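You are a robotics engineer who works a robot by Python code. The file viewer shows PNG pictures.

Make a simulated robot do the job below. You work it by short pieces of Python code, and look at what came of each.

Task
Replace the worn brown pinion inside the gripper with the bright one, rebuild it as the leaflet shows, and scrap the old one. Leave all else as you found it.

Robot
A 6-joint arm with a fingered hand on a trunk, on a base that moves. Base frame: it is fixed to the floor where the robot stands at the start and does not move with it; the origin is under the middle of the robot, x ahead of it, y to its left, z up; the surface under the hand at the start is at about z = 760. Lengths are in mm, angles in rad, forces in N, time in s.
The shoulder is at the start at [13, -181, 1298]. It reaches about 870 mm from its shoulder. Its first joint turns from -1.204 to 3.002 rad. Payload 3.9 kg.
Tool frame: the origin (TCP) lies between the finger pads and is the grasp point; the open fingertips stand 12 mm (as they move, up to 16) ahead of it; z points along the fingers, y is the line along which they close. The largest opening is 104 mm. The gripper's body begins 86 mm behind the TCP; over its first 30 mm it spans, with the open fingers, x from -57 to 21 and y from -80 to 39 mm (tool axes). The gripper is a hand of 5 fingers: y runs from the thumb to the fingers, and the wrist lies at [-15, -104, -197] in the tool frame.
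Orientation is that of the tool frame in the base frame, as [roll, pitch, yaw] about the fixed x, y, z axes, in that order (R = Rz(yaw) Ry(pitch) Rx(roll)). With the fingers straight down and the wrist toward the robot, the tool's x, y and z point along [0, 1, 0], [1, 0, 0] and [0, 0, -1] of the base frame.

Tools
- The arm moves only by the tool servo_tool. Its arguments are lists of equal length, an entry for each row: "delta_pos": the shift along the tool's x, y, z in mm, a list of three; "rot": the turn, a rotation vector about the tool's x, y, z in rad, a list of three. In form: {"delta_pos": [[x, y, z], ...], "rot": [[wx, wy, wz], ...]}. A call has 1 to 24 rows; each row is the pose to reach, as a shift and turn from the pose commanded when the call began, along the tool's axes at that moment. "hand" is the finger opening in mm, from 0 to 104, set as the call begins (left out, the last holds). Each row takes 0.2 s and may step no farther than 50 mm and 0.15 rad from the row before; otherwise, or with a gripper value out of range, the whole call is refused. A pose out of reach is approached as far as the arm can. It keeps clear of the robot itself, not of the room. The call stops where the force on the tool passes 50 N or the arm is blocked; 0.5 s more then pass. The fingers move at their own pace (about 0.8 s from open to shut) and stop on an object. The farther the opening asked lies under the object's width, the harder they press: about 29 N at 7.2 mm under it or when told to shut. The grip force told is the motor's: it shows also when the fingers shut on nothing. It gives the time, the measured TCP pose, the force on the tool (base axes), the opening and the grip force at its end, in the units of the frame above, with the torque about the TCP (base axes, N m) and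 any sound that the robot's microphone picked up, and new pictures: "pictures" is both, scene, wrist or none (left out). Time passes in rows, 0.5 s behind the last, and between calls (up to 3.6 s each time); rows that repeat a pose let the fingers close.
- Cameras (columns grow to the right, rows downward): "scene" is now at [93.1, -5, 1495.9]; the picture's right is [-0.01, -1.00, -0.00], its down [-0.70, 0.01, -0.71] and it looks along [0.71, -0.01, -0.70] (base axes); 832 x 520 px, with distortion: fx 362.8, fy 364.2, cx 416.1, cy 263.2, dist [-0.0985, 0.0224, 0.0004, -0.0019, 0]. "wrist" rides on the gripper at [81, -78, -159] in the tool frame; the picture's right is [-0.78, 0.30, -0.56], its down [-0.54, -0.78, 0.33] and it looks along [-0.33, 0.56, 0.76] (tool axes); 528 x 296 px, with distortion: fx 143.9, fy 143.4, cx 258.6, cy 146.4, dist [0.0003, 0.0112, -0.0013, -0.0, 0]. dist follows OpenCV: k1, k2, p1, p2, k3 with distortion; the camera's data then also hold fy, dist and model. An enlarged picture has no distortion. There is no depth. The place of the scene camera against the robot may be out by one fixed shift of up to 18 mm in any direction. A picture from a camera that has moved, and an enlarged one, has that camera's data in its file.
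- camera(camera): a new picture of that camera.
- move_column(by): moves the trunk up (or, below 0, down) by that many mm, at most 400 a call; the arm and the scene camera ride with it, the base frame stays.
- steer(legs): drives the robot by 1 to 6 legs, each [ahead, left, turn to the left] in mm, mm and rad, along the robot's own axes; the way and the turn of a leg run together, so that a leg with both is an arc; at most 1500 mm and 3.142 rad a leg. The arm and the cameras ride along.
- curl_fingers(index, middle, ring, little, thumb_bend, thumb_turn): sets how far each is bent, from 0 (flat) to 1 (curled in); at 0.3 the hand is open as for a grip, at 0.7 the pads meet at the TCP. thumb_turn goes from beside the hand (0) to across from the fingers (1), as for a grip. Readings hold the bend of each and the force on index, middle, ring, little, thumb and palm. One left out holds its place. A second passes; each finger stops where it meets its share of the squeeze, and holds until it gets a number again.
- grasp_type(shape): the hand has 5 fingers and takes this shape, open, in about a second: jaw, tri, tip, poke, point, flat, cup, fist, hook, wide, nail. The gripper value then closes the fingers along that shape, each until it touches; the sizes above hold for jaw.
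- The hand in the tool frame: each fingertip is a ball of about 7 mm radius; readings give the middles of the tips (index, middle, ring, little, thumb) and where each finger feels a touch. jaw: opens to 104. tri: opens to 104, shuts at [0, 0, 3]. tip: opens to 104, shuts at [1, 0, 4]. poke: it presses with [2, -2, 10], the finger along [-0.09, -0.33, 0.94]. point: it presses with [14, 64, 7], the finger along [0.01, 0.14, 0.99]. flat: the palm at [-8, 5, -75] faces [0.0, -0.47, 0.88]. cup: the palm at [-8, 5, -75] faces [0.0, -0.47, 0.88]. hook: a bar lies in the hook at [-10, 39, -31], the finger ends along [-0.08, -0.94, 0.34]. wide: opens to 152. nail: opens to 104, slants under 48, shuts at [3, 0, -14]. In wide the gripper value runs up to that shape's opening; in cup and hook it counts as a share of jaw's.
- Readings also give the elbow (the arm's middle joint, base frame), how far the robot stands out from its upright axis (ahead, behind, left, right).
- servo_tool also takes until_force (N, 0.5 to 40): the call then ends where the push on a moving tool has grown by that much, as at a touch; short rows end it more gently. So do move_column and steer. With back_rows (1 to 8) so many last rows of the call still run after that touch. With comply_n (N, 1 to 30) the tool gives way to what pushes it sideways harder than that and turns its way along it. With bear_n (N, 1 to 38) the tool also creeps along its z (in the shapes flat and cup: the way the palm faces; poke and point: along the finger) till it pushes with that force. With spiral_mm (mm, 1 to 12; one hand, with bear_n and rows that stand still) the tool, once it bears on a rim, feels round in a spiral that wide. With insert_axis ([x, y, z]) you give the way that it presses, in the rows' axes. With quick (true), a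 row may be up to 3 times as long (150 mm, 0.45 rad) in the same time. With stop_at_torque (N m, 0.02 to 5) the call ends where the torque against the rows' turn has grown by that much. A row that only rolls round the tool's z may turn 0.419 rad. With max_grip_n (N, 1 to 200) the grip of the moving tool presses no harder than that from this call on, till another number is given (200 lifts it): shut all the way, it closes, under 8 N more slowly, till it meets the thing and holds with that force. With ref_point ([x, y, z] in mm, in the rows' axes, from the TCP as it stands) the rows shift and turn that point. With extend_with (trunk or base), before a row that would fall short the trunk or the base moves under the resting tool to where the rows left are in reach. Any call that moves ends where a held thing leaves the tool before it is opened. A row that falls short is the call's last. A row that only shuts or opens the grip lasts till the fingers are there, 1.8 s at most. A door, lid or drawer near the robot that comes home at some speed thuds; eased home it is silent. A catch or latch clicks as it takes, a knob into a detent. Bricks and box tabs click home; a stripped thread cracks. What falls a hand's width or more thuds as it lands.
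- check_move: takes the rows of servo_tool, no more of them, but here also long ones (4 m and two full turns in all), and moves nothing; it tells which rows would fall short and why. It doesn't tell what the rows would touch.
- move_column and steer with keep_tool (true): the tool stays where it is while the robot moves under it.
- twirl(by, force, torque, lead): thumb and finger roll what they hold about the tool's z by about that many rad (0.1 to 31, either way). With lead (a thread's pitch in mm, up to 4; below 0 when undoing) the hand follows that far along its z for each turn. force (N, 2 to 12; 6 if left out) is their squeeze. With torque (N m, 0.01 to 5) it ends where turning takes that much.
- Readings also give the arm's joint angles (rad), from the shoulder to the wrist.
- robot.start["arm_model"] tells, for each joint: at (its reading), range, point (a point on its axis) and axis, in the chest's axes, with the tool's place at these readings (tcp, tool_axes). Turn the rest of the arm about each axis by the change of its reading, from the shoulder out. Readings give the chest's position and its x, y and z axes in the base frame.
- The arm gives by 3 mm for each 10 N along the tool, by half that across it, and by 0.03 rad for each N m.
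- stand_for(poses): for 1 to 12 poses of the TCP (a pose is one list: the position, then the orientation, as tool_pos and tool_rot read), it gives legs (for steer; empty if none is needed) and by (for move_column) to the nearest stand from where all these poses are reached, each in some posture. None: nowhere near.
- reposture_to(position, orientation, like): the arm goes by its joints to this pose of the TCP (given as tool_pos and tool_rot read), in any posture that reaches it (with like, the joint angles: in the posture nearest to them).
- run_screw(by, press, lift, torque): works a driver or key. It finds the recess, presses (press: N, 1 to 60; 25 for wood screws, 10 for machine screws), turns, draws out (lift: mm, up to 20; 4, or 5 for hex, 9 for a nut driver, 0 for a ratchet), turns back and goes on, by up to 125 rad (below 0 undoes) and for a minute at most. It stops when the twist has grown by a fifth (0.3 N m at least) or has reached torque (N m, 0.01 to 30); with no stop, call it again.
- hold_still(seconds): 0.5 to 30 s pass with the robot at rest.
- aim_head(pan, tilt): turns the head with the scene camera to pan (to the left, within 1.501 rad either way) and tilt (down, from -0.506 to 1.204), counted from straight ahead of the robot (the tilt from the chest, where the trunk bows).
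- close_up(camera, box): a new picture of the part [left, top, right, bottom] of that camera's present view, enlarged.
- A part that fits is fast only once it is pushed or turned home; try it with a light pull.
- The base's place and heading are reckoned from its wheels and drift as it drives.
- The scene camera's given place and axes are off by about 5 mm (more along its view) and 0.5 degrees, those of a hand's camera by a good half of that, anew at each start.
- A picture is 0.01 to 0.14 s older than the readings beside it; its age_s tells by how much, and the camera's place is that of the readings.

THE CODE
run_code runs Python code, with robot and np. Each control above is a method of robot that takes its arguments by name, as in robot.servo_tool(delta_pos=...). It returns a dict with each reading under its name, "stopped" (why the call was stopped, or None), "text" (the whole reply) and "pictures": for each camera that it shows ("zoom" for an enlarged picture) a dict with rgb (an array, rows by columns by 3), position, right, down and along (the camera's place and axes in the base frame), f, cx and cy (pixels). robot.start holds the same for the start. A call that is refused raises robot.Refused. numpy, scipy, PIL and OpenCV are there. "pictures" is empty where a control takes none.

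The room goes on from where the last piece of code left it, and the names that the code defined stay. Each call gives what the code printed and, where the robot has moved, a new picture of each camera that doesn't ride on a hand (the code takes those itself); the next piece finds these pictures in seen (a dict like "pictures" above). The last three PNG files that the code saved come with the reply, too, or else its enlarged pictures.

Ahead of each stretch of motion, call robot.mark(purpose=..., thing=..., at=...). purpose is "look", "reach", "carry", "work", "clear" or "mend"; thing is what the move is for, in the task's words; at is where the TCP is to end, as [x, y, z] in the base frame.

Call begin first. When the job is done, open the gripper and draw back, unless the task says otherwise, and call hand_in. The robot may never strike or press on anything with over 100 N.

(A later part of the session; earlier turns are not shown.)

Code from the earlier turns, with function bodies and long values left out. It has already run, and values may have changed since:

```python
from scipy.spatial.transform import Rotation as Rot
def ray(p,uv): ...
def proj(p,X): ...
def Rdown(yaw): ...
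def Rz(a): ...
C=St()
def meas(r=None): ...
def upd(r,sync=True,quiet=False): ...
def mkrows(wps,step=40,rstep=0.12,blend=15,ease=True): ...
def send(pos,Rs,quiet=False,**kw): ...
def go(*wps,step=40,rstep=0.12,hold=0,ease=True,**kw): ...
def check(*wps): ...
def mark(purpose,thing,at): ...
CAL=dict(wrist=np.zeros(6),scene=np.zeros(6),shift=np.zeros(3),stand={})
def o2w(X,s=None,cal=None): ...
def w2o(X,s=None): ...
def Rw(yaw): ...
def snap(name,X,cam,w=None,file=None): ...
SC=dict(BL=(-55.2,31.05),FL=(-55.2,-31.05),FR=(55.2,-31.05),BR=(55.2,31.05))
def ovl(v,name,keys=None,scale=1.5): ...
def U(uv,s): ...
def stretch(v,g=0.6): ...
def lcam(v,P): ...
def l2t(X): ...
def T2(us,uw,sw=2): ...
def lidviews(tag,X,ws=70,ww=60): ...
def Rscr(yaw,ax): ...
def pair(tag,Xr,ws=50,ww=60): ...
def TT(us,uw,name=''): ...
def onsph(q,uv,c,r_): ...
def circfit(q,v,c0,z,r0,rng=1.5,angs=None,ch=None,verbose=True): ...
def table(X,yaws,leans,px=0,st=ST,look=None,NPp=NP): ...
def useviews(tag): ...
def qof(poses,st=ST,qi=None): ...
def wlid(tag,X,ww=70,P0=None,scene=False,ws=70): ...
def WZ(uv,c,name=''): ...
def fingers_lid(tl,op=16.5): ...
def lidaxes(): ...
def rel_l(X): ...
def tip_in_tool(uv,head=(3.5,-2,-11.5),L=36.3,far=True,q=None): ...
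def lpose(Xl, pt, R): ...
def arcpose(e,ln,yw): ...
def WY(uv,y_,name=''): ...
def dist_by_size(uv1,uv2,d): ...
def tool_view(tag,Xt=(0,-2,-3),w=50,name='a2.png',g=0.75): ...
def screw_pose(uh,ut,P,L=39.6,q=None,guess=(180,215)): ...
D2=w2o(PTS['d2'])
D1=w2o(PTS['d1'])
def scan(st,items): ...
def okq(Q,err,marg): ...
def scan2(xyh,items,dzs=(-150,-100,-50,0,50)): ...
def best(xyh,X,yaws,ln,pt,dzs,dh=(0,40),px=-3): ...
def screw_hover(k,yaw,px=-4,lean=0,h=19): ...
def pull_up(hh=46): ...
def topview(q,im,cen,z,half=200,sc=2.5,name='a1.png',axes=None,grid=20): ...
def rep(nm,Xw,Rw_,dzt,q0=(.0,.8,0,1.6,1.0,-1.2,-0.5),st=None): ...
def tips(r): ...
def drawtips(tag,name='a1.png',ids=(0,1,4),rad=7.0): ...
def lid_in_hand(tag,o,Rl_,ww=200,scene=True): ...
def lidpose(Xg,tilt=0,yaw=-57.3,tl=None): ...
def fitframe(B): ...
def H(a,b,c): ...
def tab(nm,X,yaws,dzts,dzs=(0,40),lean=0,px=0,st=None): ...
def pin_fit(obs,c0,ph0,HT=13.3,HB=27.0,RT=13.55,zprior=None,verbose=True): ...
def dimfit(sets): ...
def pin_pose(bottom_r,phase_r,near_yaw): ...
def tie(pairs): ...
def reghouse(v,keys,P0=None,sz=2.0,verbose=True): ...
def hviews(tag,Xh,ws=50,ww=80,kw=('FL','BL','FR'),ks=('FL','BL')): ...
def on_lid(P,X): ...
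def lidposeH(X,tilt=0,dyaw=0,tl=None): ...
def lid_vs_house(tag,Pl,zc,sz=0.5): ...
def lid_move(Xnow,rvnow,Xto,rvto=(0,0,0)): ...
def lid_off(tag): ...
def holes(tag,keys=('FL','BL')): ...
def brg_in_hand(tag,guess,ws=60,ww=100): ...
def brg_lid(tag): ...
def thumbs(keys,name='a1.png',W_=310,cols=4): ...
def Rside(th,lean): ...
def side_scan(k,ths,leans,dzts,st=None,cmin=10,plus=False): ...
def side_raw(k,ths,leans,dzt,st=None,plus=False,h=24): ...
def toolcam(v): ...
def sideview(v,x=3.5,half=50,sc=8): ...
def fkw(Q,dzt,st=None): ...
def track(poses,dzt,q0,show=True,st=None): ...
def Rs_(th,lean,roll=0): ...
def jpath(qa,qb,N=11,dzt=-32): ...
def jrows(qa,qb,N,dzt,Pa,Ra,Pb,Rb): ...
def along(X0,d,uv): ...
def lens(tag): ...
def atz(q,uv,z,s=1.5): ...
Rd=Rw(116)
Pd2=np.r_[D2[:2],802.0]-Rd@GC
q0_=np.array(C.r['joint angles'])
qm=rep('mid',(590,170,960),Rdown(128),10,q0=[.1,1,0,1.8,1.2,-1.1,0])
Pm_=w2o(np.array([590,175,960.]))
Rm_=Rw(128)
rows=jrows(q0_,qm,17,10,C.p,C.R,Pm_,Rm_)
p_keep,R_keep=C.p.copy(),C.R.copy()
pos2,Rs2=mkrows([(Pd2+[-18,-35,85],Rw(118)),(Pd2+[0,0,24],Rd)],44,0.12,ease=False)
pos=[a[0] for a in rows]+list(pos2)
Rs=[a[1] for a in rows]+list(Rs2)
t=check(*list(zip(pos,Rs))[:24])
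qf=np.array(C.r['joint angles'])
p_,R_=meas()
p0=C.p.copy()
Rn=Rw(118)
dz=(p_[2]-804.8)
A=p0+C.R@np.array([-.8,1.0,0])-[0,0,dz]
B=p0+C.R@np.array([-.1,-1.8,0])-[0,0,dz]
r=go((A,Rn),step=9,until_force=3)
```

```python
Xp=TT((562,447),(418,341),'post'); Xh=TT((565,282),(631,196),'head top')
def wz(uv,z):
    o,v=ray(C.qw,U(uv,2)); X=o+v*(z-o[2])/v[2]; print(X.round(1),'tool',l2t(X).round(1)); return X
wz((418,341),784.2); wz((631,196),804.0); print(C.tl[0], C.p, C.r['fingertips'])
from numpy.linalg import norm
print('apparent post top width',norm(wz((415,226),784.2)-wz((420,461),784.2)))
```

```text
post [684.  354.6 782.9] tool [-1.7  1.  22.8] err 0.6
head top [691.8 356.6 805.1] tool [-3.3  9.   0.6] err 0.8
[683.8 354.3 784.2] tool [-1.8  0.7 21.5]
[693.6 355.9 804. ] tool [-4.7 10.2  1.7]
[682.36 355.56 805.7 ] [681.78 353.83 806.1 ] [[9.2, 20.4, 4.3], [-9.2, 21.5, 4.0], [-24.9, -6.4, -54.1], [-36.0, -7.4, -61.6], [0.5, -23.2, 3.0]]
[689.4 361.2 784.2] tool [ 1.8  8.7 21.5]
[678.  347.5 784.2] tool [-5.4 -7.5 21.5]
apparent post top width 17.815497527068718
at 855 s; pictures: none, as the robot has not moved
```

```python
B=C.p+C.R@np.array([-1.2,-2.6,0.2])
r=send([C.p+(B-C.p)*f for f in (.4,.8,1,1,1)],[C.R]*5,hand=0,max_grip_n=7); print(r['fingertips'])
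pair('226',np.r_[D2[:2],800.],ws=40,ww=55)
```

```text
t 856.6 pos [679.6 354.  808. ] rpy [179.85  -0.29 116.14] F [0.2, 1.0, 0.7] M [0.01, -0.04, 0.01] w 0.0 gf 7.4 ff [1.8, 0.8, 0.1, 0.1, 1.9, 0.1] stop None
   > mean force: [0.01, 0.05, 0.42]
   > touch: [[5.4, 3.6, 5.5], [-2.8, 1.0, 4.2], -, -, [0.9, -4.0, 3.5]]
   > joints allow a turn about the tool's z of: [0.175, -0.349]
   > stops so far: 2
[[9.0, 6.7, 5.6], [-9.7, 3.3, 4.3], [-24.9, -6.4, -54.1], [-36.0, -7.4, -61.6], [0.3, -10.5, 2.6]]
at 857 s; pictures: scene, a1.png, a2.png
```

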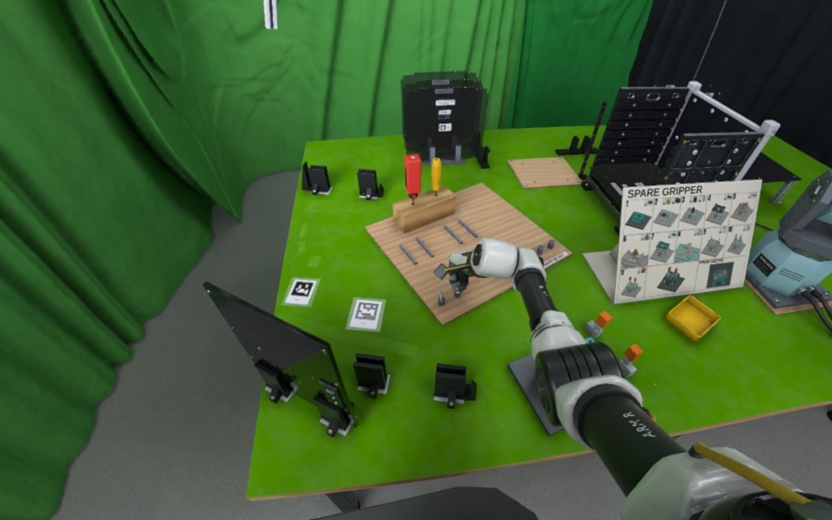

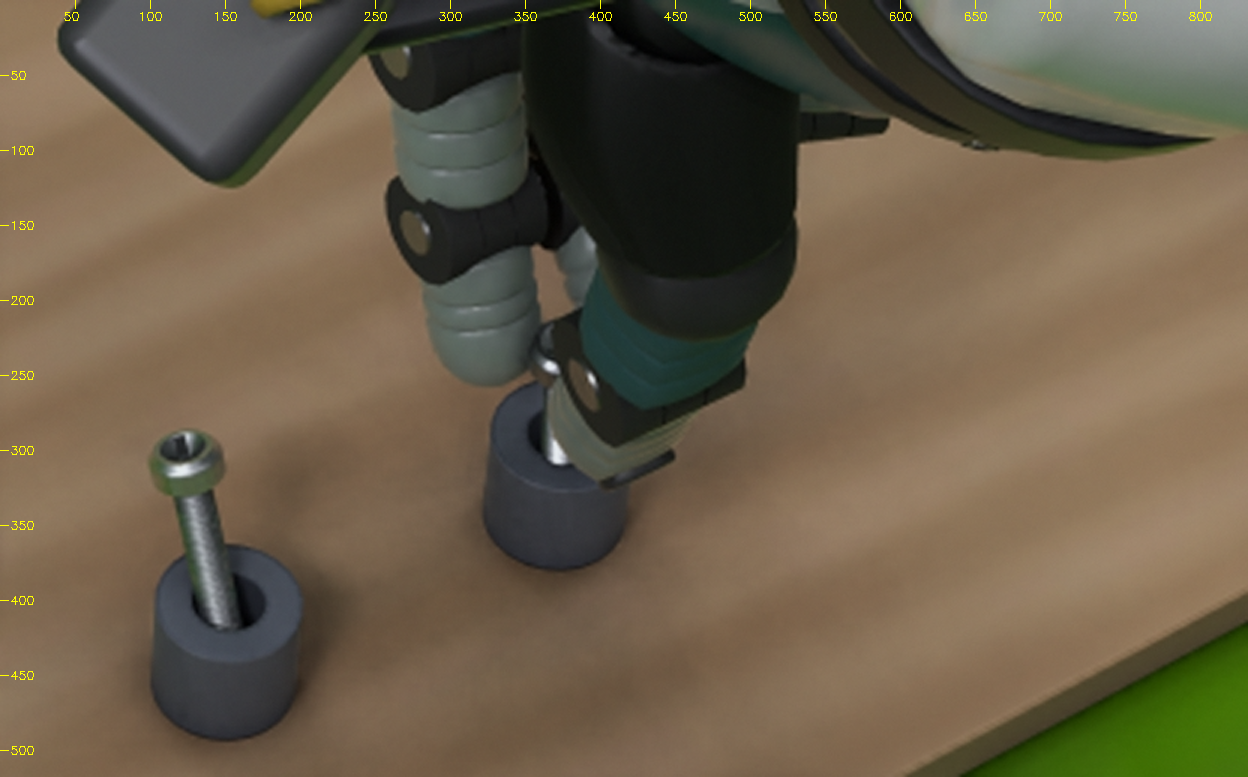

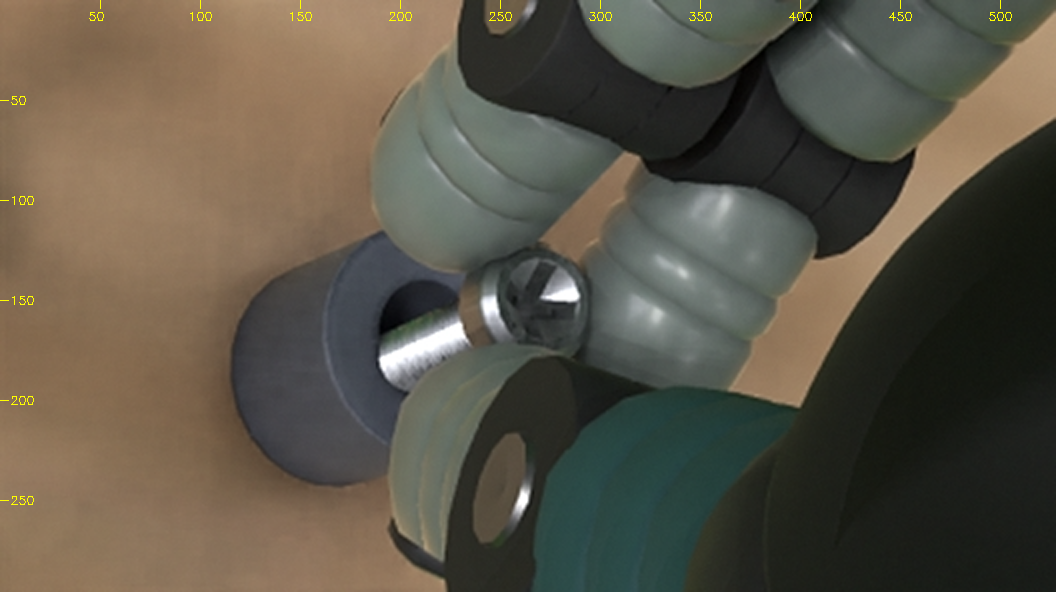

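```python
o,v=ray(C.qw,U((542,298),2)); ot=l2t(o); vt=C.tl[1].T@v
for z in (-1,0,1,2,3): print((ot+vt*(z-ot[2])/vt[2]).round(1))
print(C.tl[0])
mark('carry','second screw to the back right hole',C.p+[0,0,35])
r=send([C.p+[0,0,z] for z in (0,2,8,16,26,36)],[C.R]*6,hand=0,max_grip_n=10); print(r['fingertips'])
p,R=meas(); pair('227',p+R@[0,0,15],ws=40,ww=55)
```

```text
[ 2.4 -1.2 -1. ]
[ 1.9 -0.7  0. ]
[ 1.4 -0.3  1. ]
[0.9 0.2 2. ]
[0.4 0.7 3. ]
[680.15 354.65 806.5 ]
t 858.4 pos [678.3 352.7 841.7] rpy [179.97  -0.29 116.14] F [-0.3, -0.1, 0.1] M [0.03, 0.05, 0.01] w 0.0 gf 10.4 ff [0.0, 0.1, 0.0, 0.0, 0.0, 0.0] stop None
   > joints allow a turn about the tool's z of: [0.0, -0.524]
   > stops so far: 2
[[7.6, 3.8, 3.1], [-9.1, -1.9, 1.6], [-25.0, -5.1, -64.5], [-37.0, -5.5, -70.4], [1.6, -1.9, 1.0]]
at 858 s; pictures: scene, a1.png, a2.png
```

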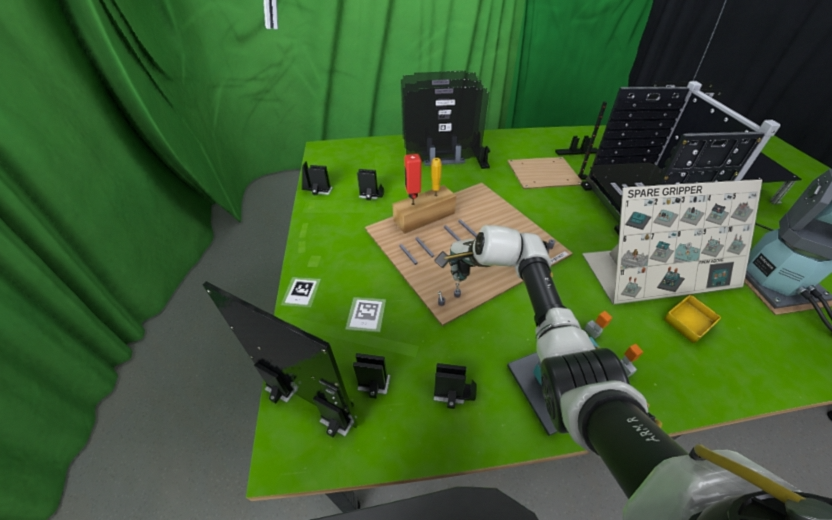

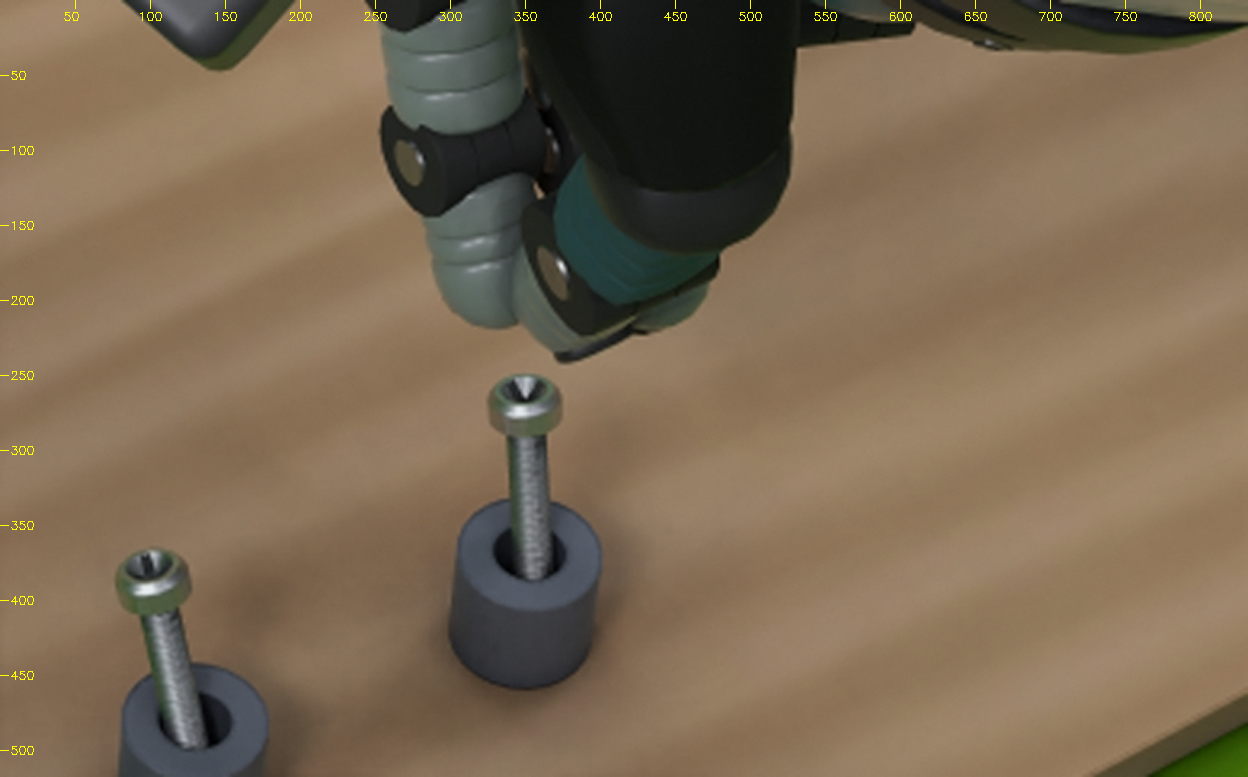

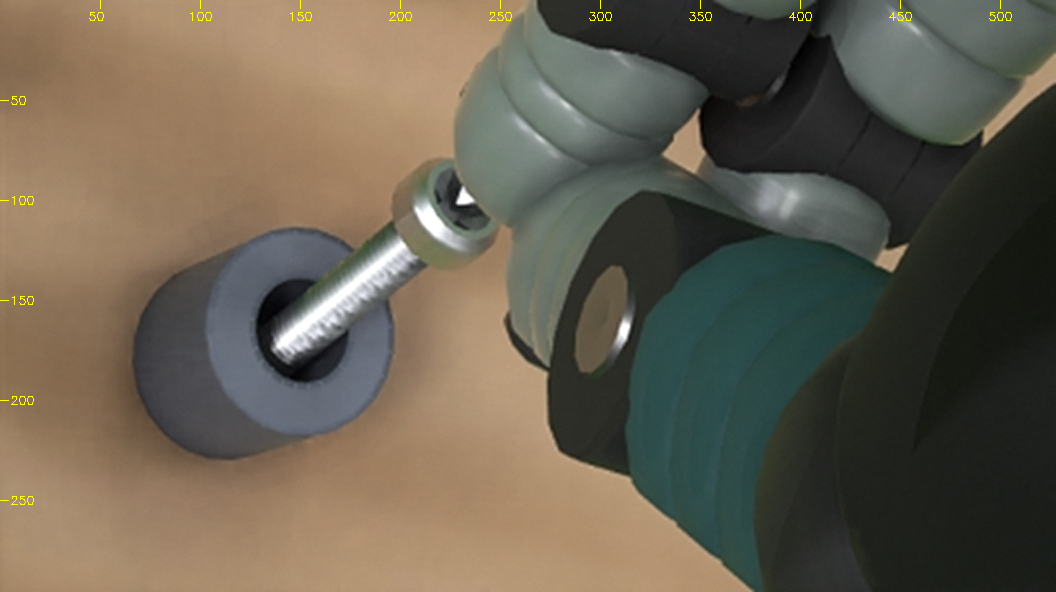

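```python
Xp=TT((530,552),(301,330),'post'); Xh=TT((526,389),(464,196),'head top')
Xp=wz((301,330),784.0); Xh=wz((464,196),803.8)
e=(Xh-Xp)[:2]; e/=norm(e); print(e, C.tl[1].T@np.r_[e,0])
dT=Xp-C.tl[0]
A=C.p+np.r_[dT[:2],0]-C.R@np.array([0,.5,0])+np.r_[e*1.5,0]; A[2]=C.p[2]-(C.tl[0][2]-800.8)
mark('mend','second screw',A)
r=send([C.p]*2+[C.p+(A-C.p)*f for f in (.15,.45,.7,.9,1)],[C.R]*7,hand=31,max_grip_n=7)
pair('228',np.r_[D2[:2],800.],ws=40,ww=55)
```

```text
post [685.1 354.9 781. ] tool [-2.1  5.  59.9] err 0.2
head top [694.7 357.7 800.3] tool [-3.7 14.9 40.6] err 0.1
[683.6 355.2 784. ] tool [-1.1  3.8 56.9]
[692.7 358.2 803.8] tool [-2.4 13.3 37.1]
[0.95 0.31] [-0.14  0.99  0.  ]
t 861.1 pos [683.5 354.9 801.5] rpy [179.97  -0.29 116.14] F [0.1, -0.5, 0.3] M [-0.03, 0.0, 0.02] w 29.2 gf 0.1 ff [0.1, 0.1, 0.1, 0.1, 0.0, 0.0] stop None
   > joints allow a turn about the tool's z of: [0.175, -0.349]
   > stops so far: 2
at 861 s; pictures: scene, a1.png, a2.png
```

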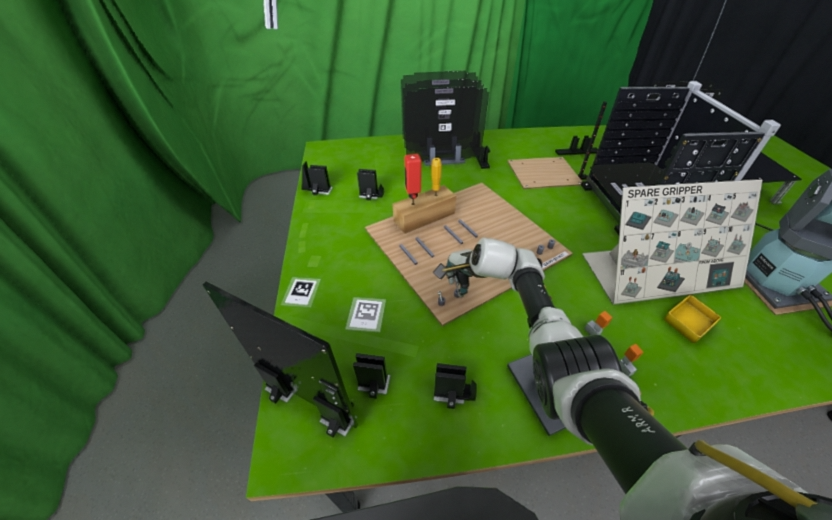

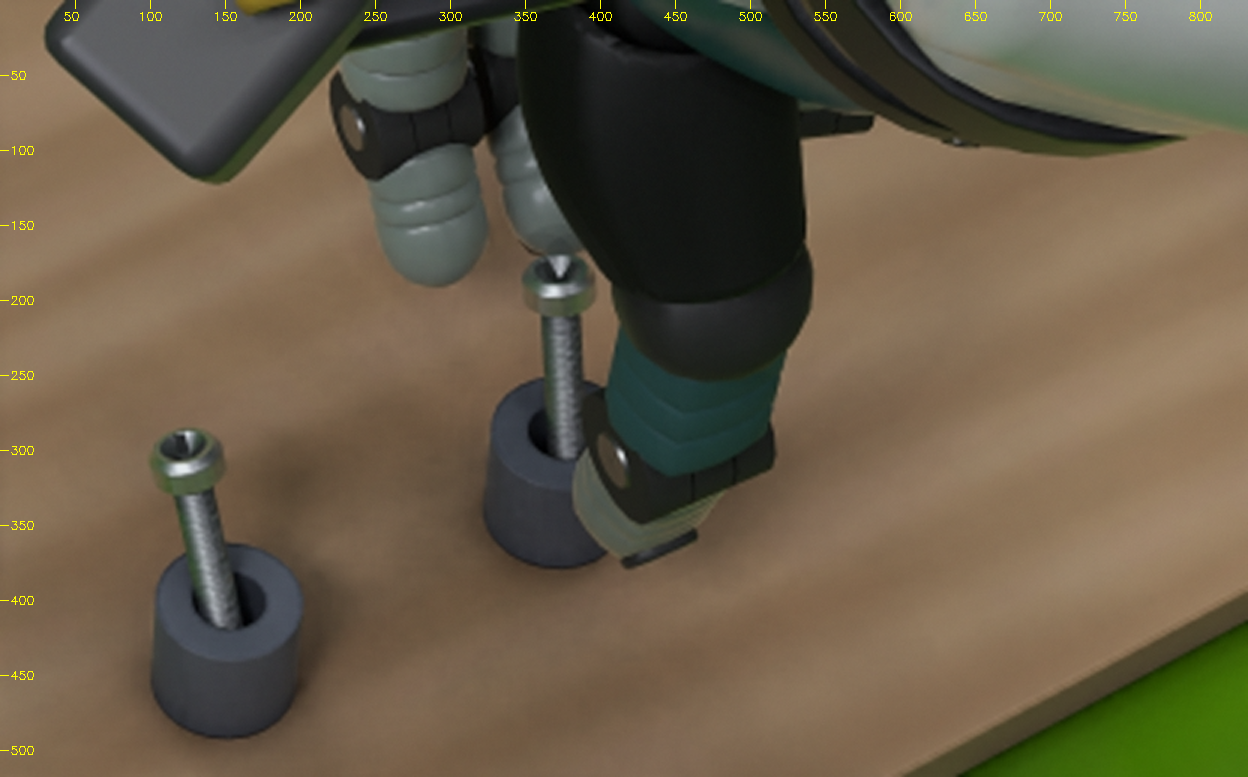

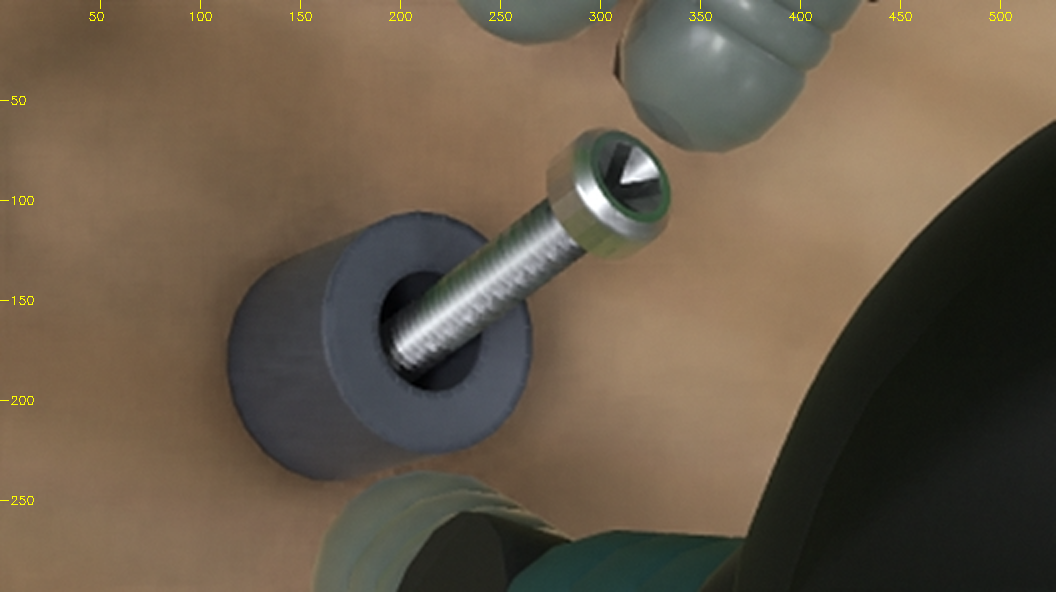

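```python
Xp=wz((430,331),784.0); Xh=wz((633,177),803.8)
e=(Xh-Xp)[:2]; e/=norm(e)
tipxy=Xp[:2]-2.2*e; dt=l2t(np.r_[tipxy,C.tl[0][2]])-[0,.5,0]; print(dt)
B=C.p+C.R@np.r_[dt[:2]*.9,0.5]
r=send([C.p+(B-C.p)*f for f in (.4,.8,1,1,1,1,1)],[C.R]*7,hand=1,max_grip_n=7); print(r['fingertips'])
pair('229',np.r_[D2[:2],800.],ws=40,ww=55)
```

```text
[683.4 354.8 784. ] tool [-1.4 -1.6 18.7]
[692.6 357.4 803.8] tool [-3.   7.7 -1.1]
[-0.85 -4.29 -0.01]
t 863.7 pos [681.  353.3 801.1] rpy [179.97  -0.29 116.14] F [-1.0, -0.2, -0.5] M [-0.04, -0.03, -0.01] w 0.0 gf 6.9 ff [2.1, 2.6, 0.1, 0.0, 3.3, 0.0] stop None
   > mean force: [-0.65, -0.26, -0.05]
   > touch: [[3.2, 6.6, -4.7], [-4.1, 8.6, -5.4], -, -, [0.5, 3.8, 0.6]]
   > joints allow a turn about the tool's z of: [0.175, -0.349]
   > stops so far: 2
[[8.5, 3.1, 3.5], [-8.8, 1.9, 2.3], [-25.9, -6.4, -65.1], [-36.4, -5.9, -69.6], [-0.1, -1.7, 0.8]]
at 864 s; pictures: scene, a1.png, a2.png
```

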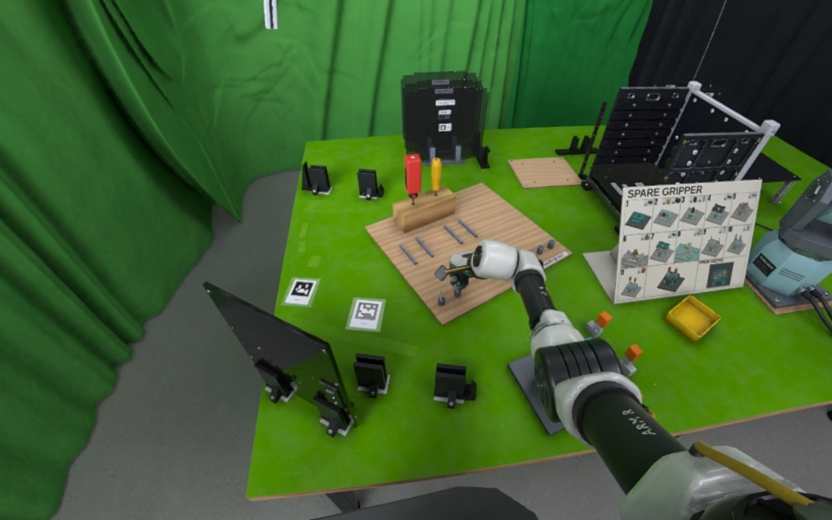

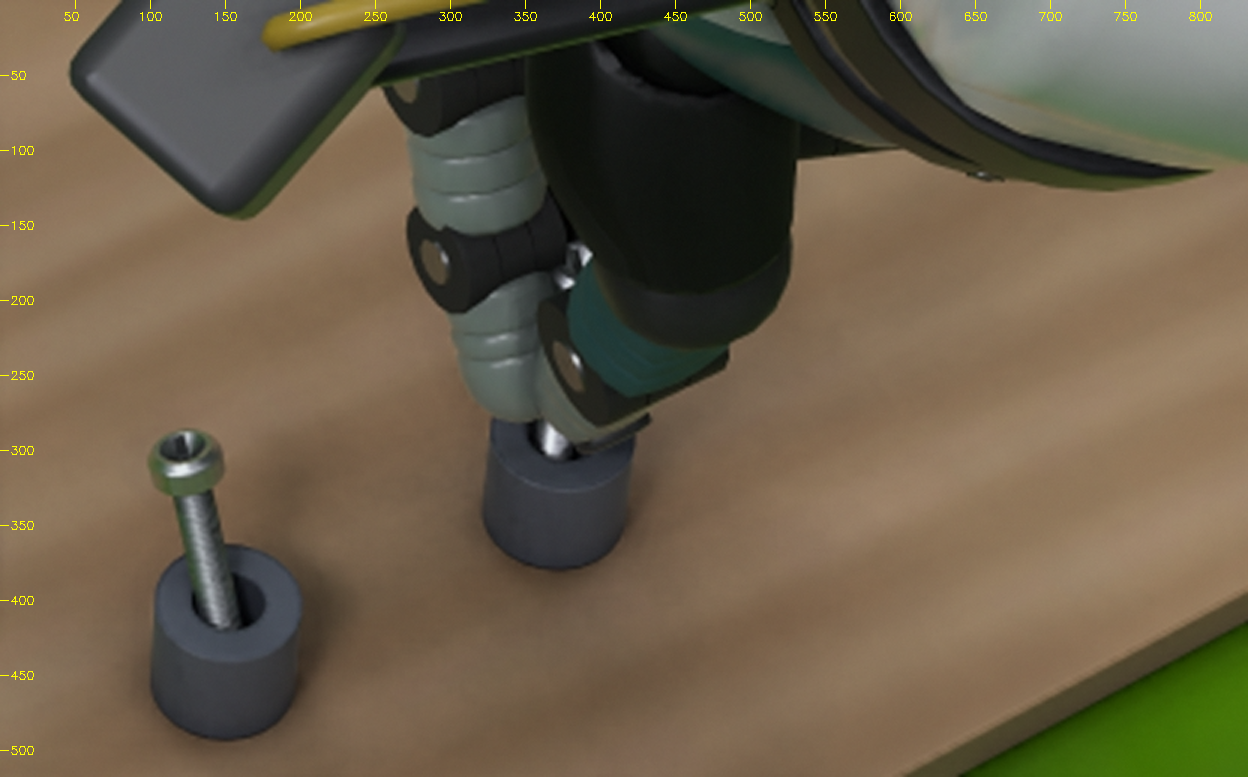

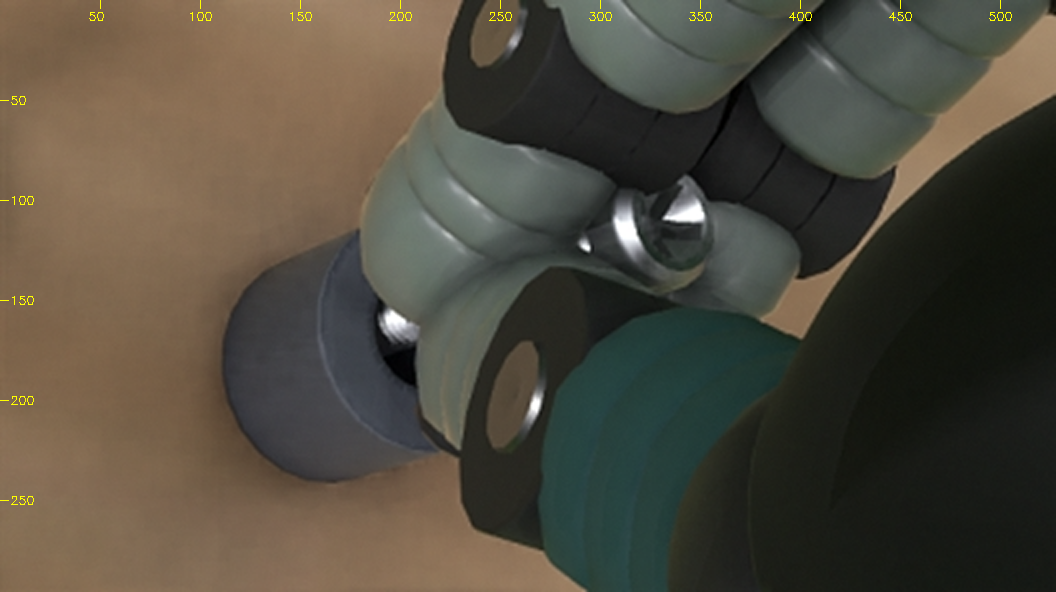

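```python
o,v=ray(C.qw,U((677,222),2)); ot=l2t(o); vt=C.tl[1].T@v
for z in (-12,-10,-8,-6): print((ot+vt*(z-ot[2])/vt[2]).round(1))
mark('carry','second screw to the back right hole',C.p+[0,0,30])
r=send([C.p+[0,0,z] for z in (2,7,14,22,30)],[C.R]*5); print(r['fingertips'])
p,R=meas(); pair('230',p+R@[0,5,12],ws=40,ww=55)
```

```text
[ -1.2   5.1 -12. ]
[ -2.3   6.2 -10. ]
[-3.4  7.3 -8. ]
[-4.5  8.5 -6. ]
t 865.1 pos [680.9 351.7 832. ] rpy [179.97  -0.29 116.14] F [0.4, -0.5, 0.2] M [0.02, 0.0, 0.0] w 0.0 gf 7.4 ff [0.1, 0.1, 0.0, 0.0, 0.1, 0.1] stop None
   > joints allow a turn about the tool's z of: [0.0, -0.524]
   > stops so far: 2
[[8.5, 3.1, 3.5], [-8.8, 1.9, 2.3], [-24.7, -4.5, -64.4], [-37.2, -6.4, -69.7], [-0.2, -0.7, 1.1]]
at 865 s; pictures: scene, a1.png, a2.png
```

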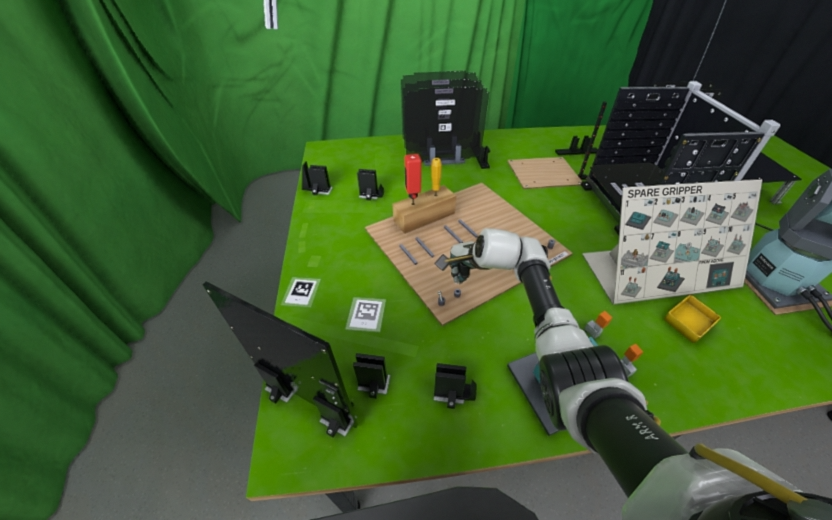

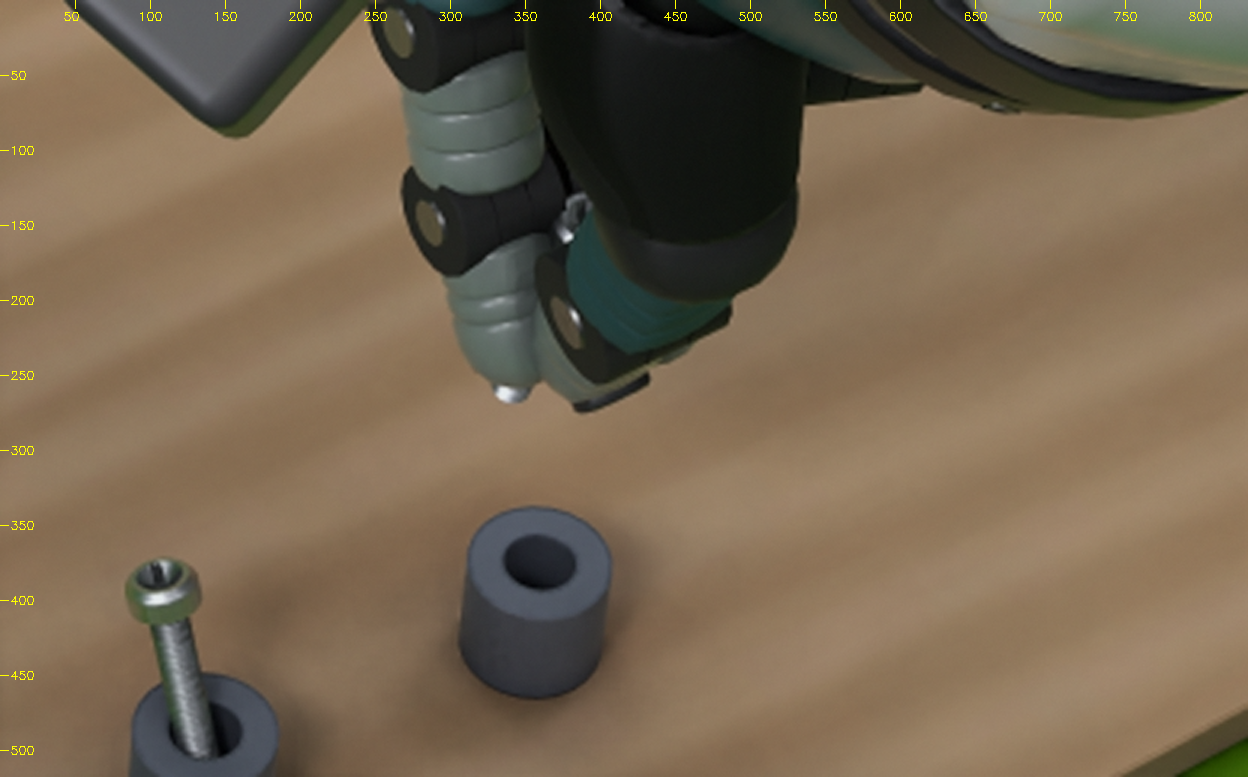

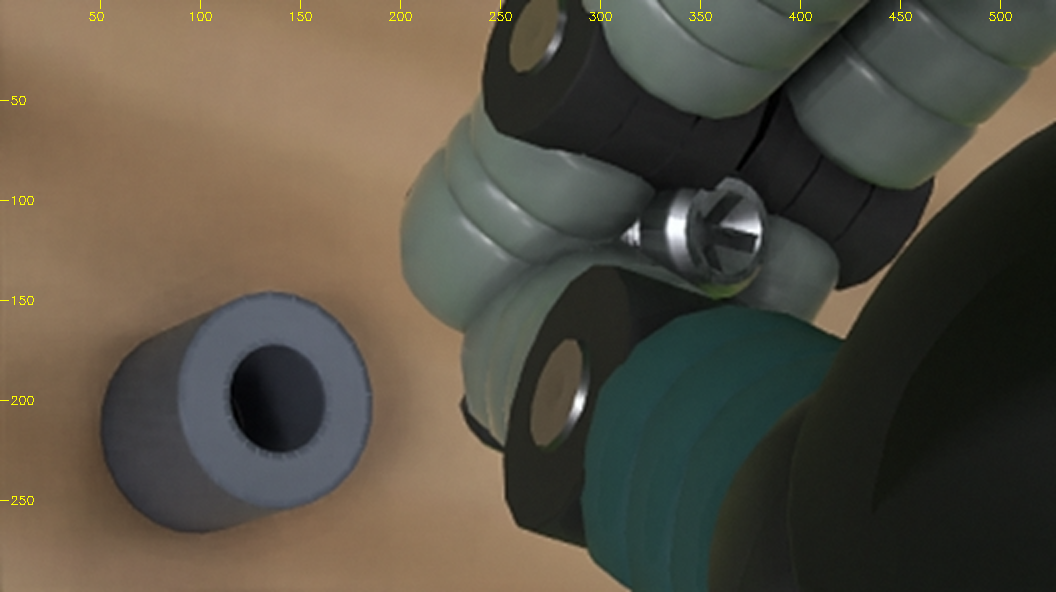

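```python
def toolray(q,uv,s):
    o,v=ray(q,U(uv,s)); return l2t(o),C.tl[1].T@v
ot,vt=toolray(C.qw,(731,228),2); hd_=ot+vt*(-0.3-ot[0])/vt[0]; print('head top',hd_)
os_,vs=toolray(C.qs,(511,392),1.5)
for z in (20,22,24,26,28,30):
    X=os_+vs*(z-os_[2])/vs[2]; print(X.round(1),norm(X-hd_).round(1))
os2,vs2=toolray(C.qs,(580,312/1.5),1.5); print(os2+vs2*(hd_[2]-os2[2])/vs2[2])
qf=np.array(C.r['joint angles'])
for yw in (150,160,170,180): rep('BR %d'%yw,H(*SC['BR'],30),Rdown(yw),10,q0=[0,.9,0,1.6,-1.9,1.1,2.4])
track([(o2w(C.p)*(1-t)+H(*SC['BR'],60)*t+[0,0,40*np.sin(np.pi*t)],Rdown(118+(165-118)*t)) for t in np.linspace(0,1,8)],10,qf);
```

```text
head top [ -0.3    3.69 -15.57]
[ 4.8  8.  20. ] 36.2
[ 4.   9.6 22. ] 38.3
[ 3.3 11.2 24. ] 40.4
[ 2.5 12.7 26. ] 42.6
[ 1.7 14.3 28. ] 44.9
[ 0.9 15.9 30. ] 47.2
[  0.45   4.42 -15.57]
BR 150   10 err 0.0 marg 1.02 sv 58 vis 34 [-0.09  1.04  0.    1.21 -1.41  0.99  1.91] {}
BR 160   10 err 0.0 marg 0.85 sv 59 vis 32 [ 0.01  0.99  0.    1.12 -1.44  1.16  1.73] {}
BR 170   10 err 0.0 marg 0.68 sv 59 vis 30 [ 0.12  0.95  0.    1.02 -1.51  1.33  1.55] {}
BR 180   10 err 0.0 marg 0.53 sv 58 vis 28 [ 0.23  0.91  0.    0.92 -1.6   1.48  1.38] {}
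[661. 372. 831.] [ 0.65  0.28  0.82 -2.71  0.87  2.79] err 0.0 s64 low 839 {}
[641. 330. 860.] [ 0.54  0.39  1.04 -2.53  1.01  2.67] err 0.0 s76 low 868 {}
[621. 289. 886.] [ 0.46  0.51  1.16 -2.34  1.1   2.56] err 0.0 s82 low 894 {}
[601. 247. 905.] [ 0.39  0.64  1.23 -2.15  1.16  2.44] err 0.0 s85 low 913 {}
[581. 205. 917.] [ 0.31  0.76  1.25 -1.95  1.18  2.3 ] err 0.0 s83 low 925 {}
[560. 164. 920.] [ 0.22  0.87  1.24 -1.75  1.19  2.12] err 0.0 s74 low 928 {}
[540. 122. 918.] [ 0.13  0.96  1.2  -1.57  1.21  1.92] err 0.0 s63 low 926 {}
[520.  81. 912.] [ 0.04  1.04  1.14 -1.42  1.25  1.7 ] err 0.0 s54 low 920 {}
at 865 s; pictures: none, as the robot has not moved
```

```python
ax=np.array([4,5,37.]); ax/=norm(ax); TP=np.array([4,9,21.5])
Rb=Rscr(165,ax); Pb=w2o(H(*SC['BR'],13))-Rb@TP
rep('BR',o2w(Pb),Rz(CAL['stand'][13][2])@Rb,10,q0=[0,.9,0,1.6,-1.9,1.1,2.4]); rep('BR',o2w(Pb)-[0,0,23],Rz(CAL['stand'][13][2])@Rb,10,q0=[0,.9,0,1.6,-1.9,1.1,2.4])
mark('carry','second screw to the back right hole',Pb)
r=go((C.p+[-25,-50,50],Rw(128)),(Pb+[25,45,35],Rscr(158,ax)),(Pb,Rb),step=32,rstep=.08); print(r['joint angles'],r['fingertips'])
lidviews('231',H(*SC['BR'],22),ws=45,ww=70)
```

```text
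BR       10 err 0.0 marg 0.87 sv 59 vis 28 [-0.01  1.04  0.    1.24 -1.59  1.14  1.76] {}
BR       10 err 0.0 marg 0.87 sv 64 vis 28 [ 0.01  0.98  0.    1.18 -1.63  1.13  1.72] {}
t 869.0 pos [530.1  62.1 888.2] rpy [-172.12    5.96  163.64] F [0.2, 0.0, 1.3] M [0.0, 0.02, -0.02] w 0.0 gf 7.3 ff [0.0, 0.0, 0.0, 0.0, 0.0, 0.0] stop None
   > joints allow a turn about the tool's z of: [0.698, -1.222]
   > stops so far: 2
[0.003, 1.03, 0.0, 1.251, -1.616, 1.154, 1.785] [[8.5, 3.1, 3.5], [-8.8, 1.9, 2.3], [-24.7, -4.5, -64.4], [-37.2, -6.4, -69.7], [-0.2, -0.7, 1.1]]
n [590] med 0.47 x=464.37(0.07) y=110.47(0.08) z=852.32(0.05) yaw=-57.94(0.08)
n [541] med 0.14 x=463.60(0.10) y=110.32(0.13) z=852.34(0.30) yaw=-58.00(0.11)
at 869 s; pictures: scene, a1.png, a2.png
```

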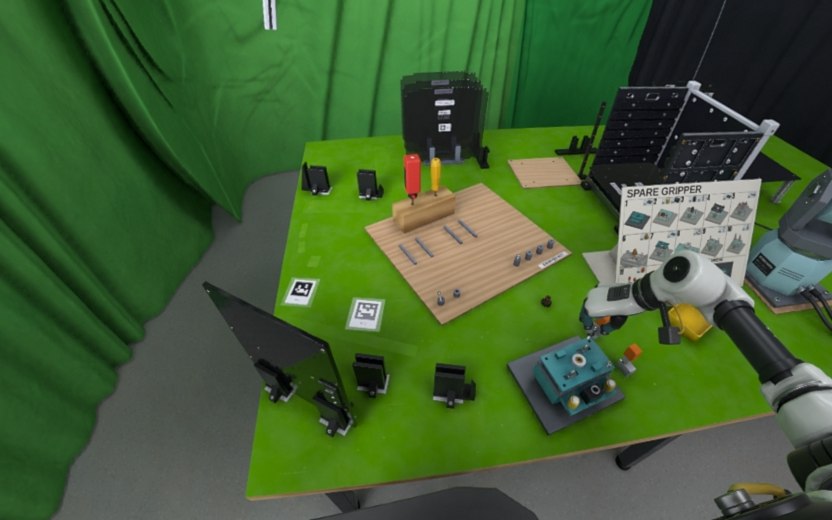

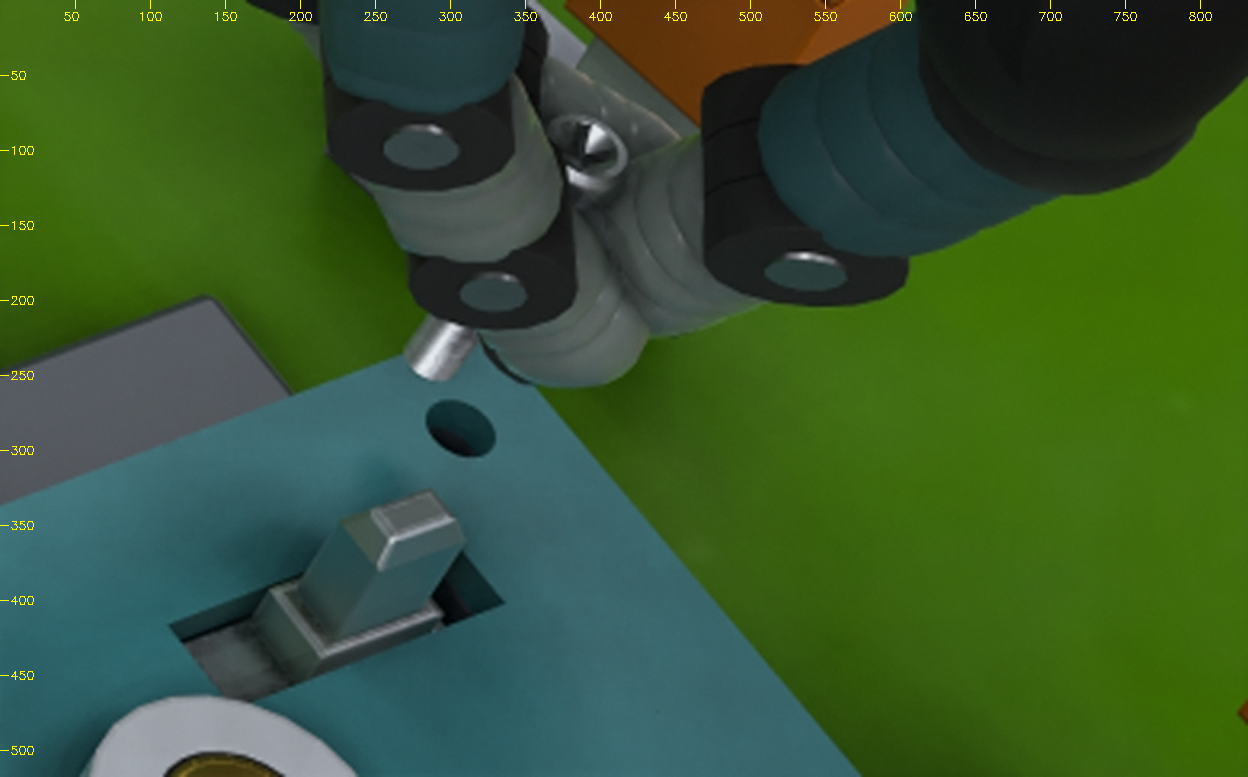

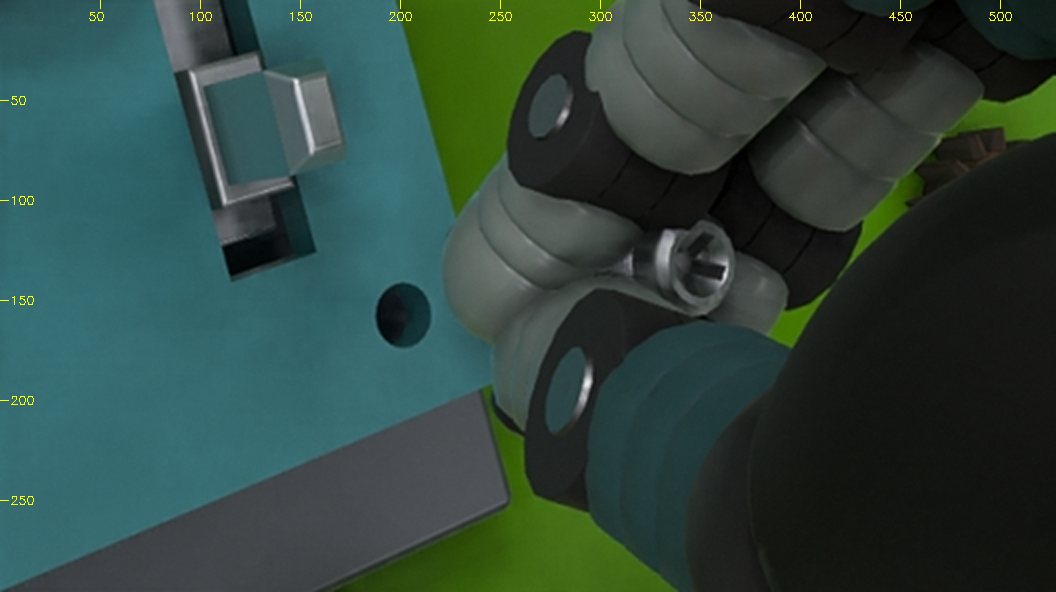

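```python
Xh=T2((590,146),(702,266))
o,v=ray(C.qs,U((429,361),1.5))
for c_ in (10,12,14,16,18):
    X=o+v*(c_-o[2])/v[2]; print(X.round(1),'tool',l2t(X).round(1),'len %.1f'%norm(X-Xh),'wrist px',(np.ravel(proj(C.qw,Xh+(X-Xh)*.3))*2).round(0),(np.ravel(proj(C.qw,X))*2).round(0))
a=snap('wz231',meas()[0]+meas()[1]@[0,4,-8],'wrist',w=25); a2=dict(a); a2['rgb']=stretch(a,.6); ovl(a2,'a2.png',keys=['x'],scale=2); qw2=lcam(a,C.Pw)
```

```text
lid [53.4 34.4 46. ] tool [ -2.3   5.4 -11.3] err 0.4
[49.7 34.3 10. ] tool [ 4.  12.7 23.6] len 36.2 wrist px [619. 258.] [463. 245.]
[48.2 33.6 12. ] tool [ 5.4 12.9 21.4] len 34.4 wrist px [620. 254.] [464. 232.]
[46.7 32.8 14. ] tool [ 6.8 13.  19.2] len 32.7 wrist px [621. 250.] [464. 219.]
[45.3 32.  16. ] tool [ 8.2 13.2 17. ] len 31.2 wrist px [621. 245.] [465. 205.]
[43.8 31.2 18. ] tool [ 9.6 13.3 14.8] len 29.8 wrist px [622. 241.] [465. 191.]
at 869 s; pictures: a2.png
```

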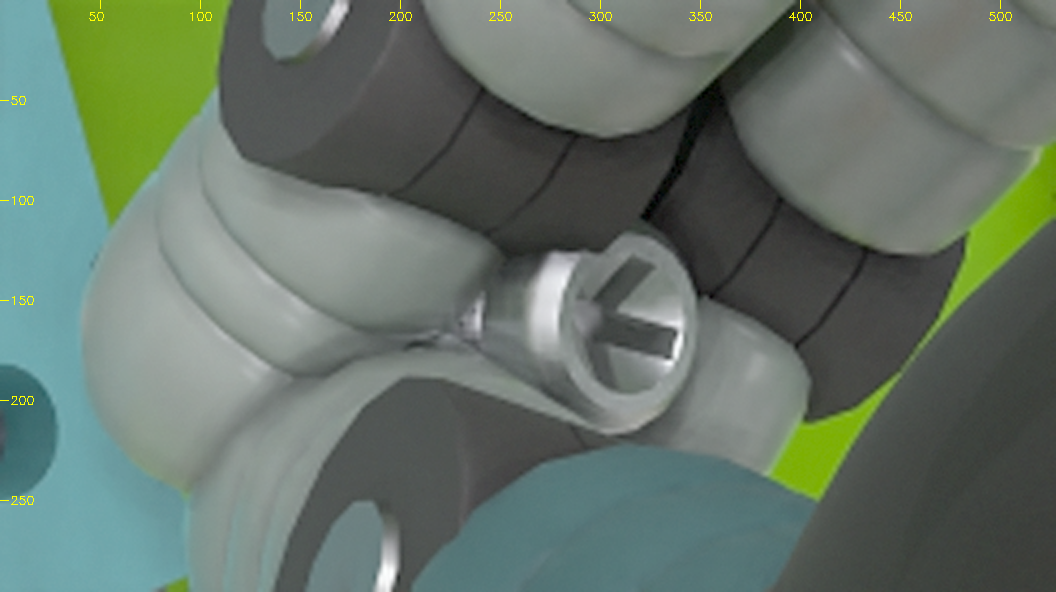

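```python
def tip_by_len(Xh,uv,L=37.2):
    o,v=ray(C.qs,U(uv,1.5)); e=o-Xh; b_=e@v; s=-b_+np.sqrt(b_*b_-(e@e-L*L)); X=o+v*s; print('tip',X.round(1),'tool',l2t(X).round(1),'axis',((X-Xh)/L).round(2)); return X
Xt=tip_by_len(Xh,(429,361)); LA=lidaxes(); dl=np.array([55.1,31.2,2.2])-Xt
r=send([C.p+LA@(dl*f) for f in ([.5,.5,.3],[.9,.9,.7],[1,1,1])],[C.R]*3)
lidviews('232',H(*SC['BR'],18),ws=45,ww=70)
```

```text
tip [50.5 34.8  8.9] tool [ 3.3 12.7 24.8] axis [-0.08  0.01 -1.  ]
t 869.9 pos [530.1  54.9 881.8] rpy [-172.17    5.9   163.75] F [-0.2, -0.1, 0.2] M [0.0, -0.01, -0.01] w 0.0 gf 7.0 ff [0.0, 0.0, 0.0, 0.1, 0.1, 0.0] stop None
   > joints allow a turn about the tool's z of: [0.698, -1.222]
   > stops so far: 2
n [585] med 0.46 x=464.33(0.07) y=110.41(0.08) z=852.32(0.05) yaw=-57.94(0.08)
n [535] med 0.11 x=463.88(0.10) y=110.46(0.13) z=852.16(0.29) yaw=-57.95(0.10)
at 870 s; pictures: scene, a1.png, a2.png
```

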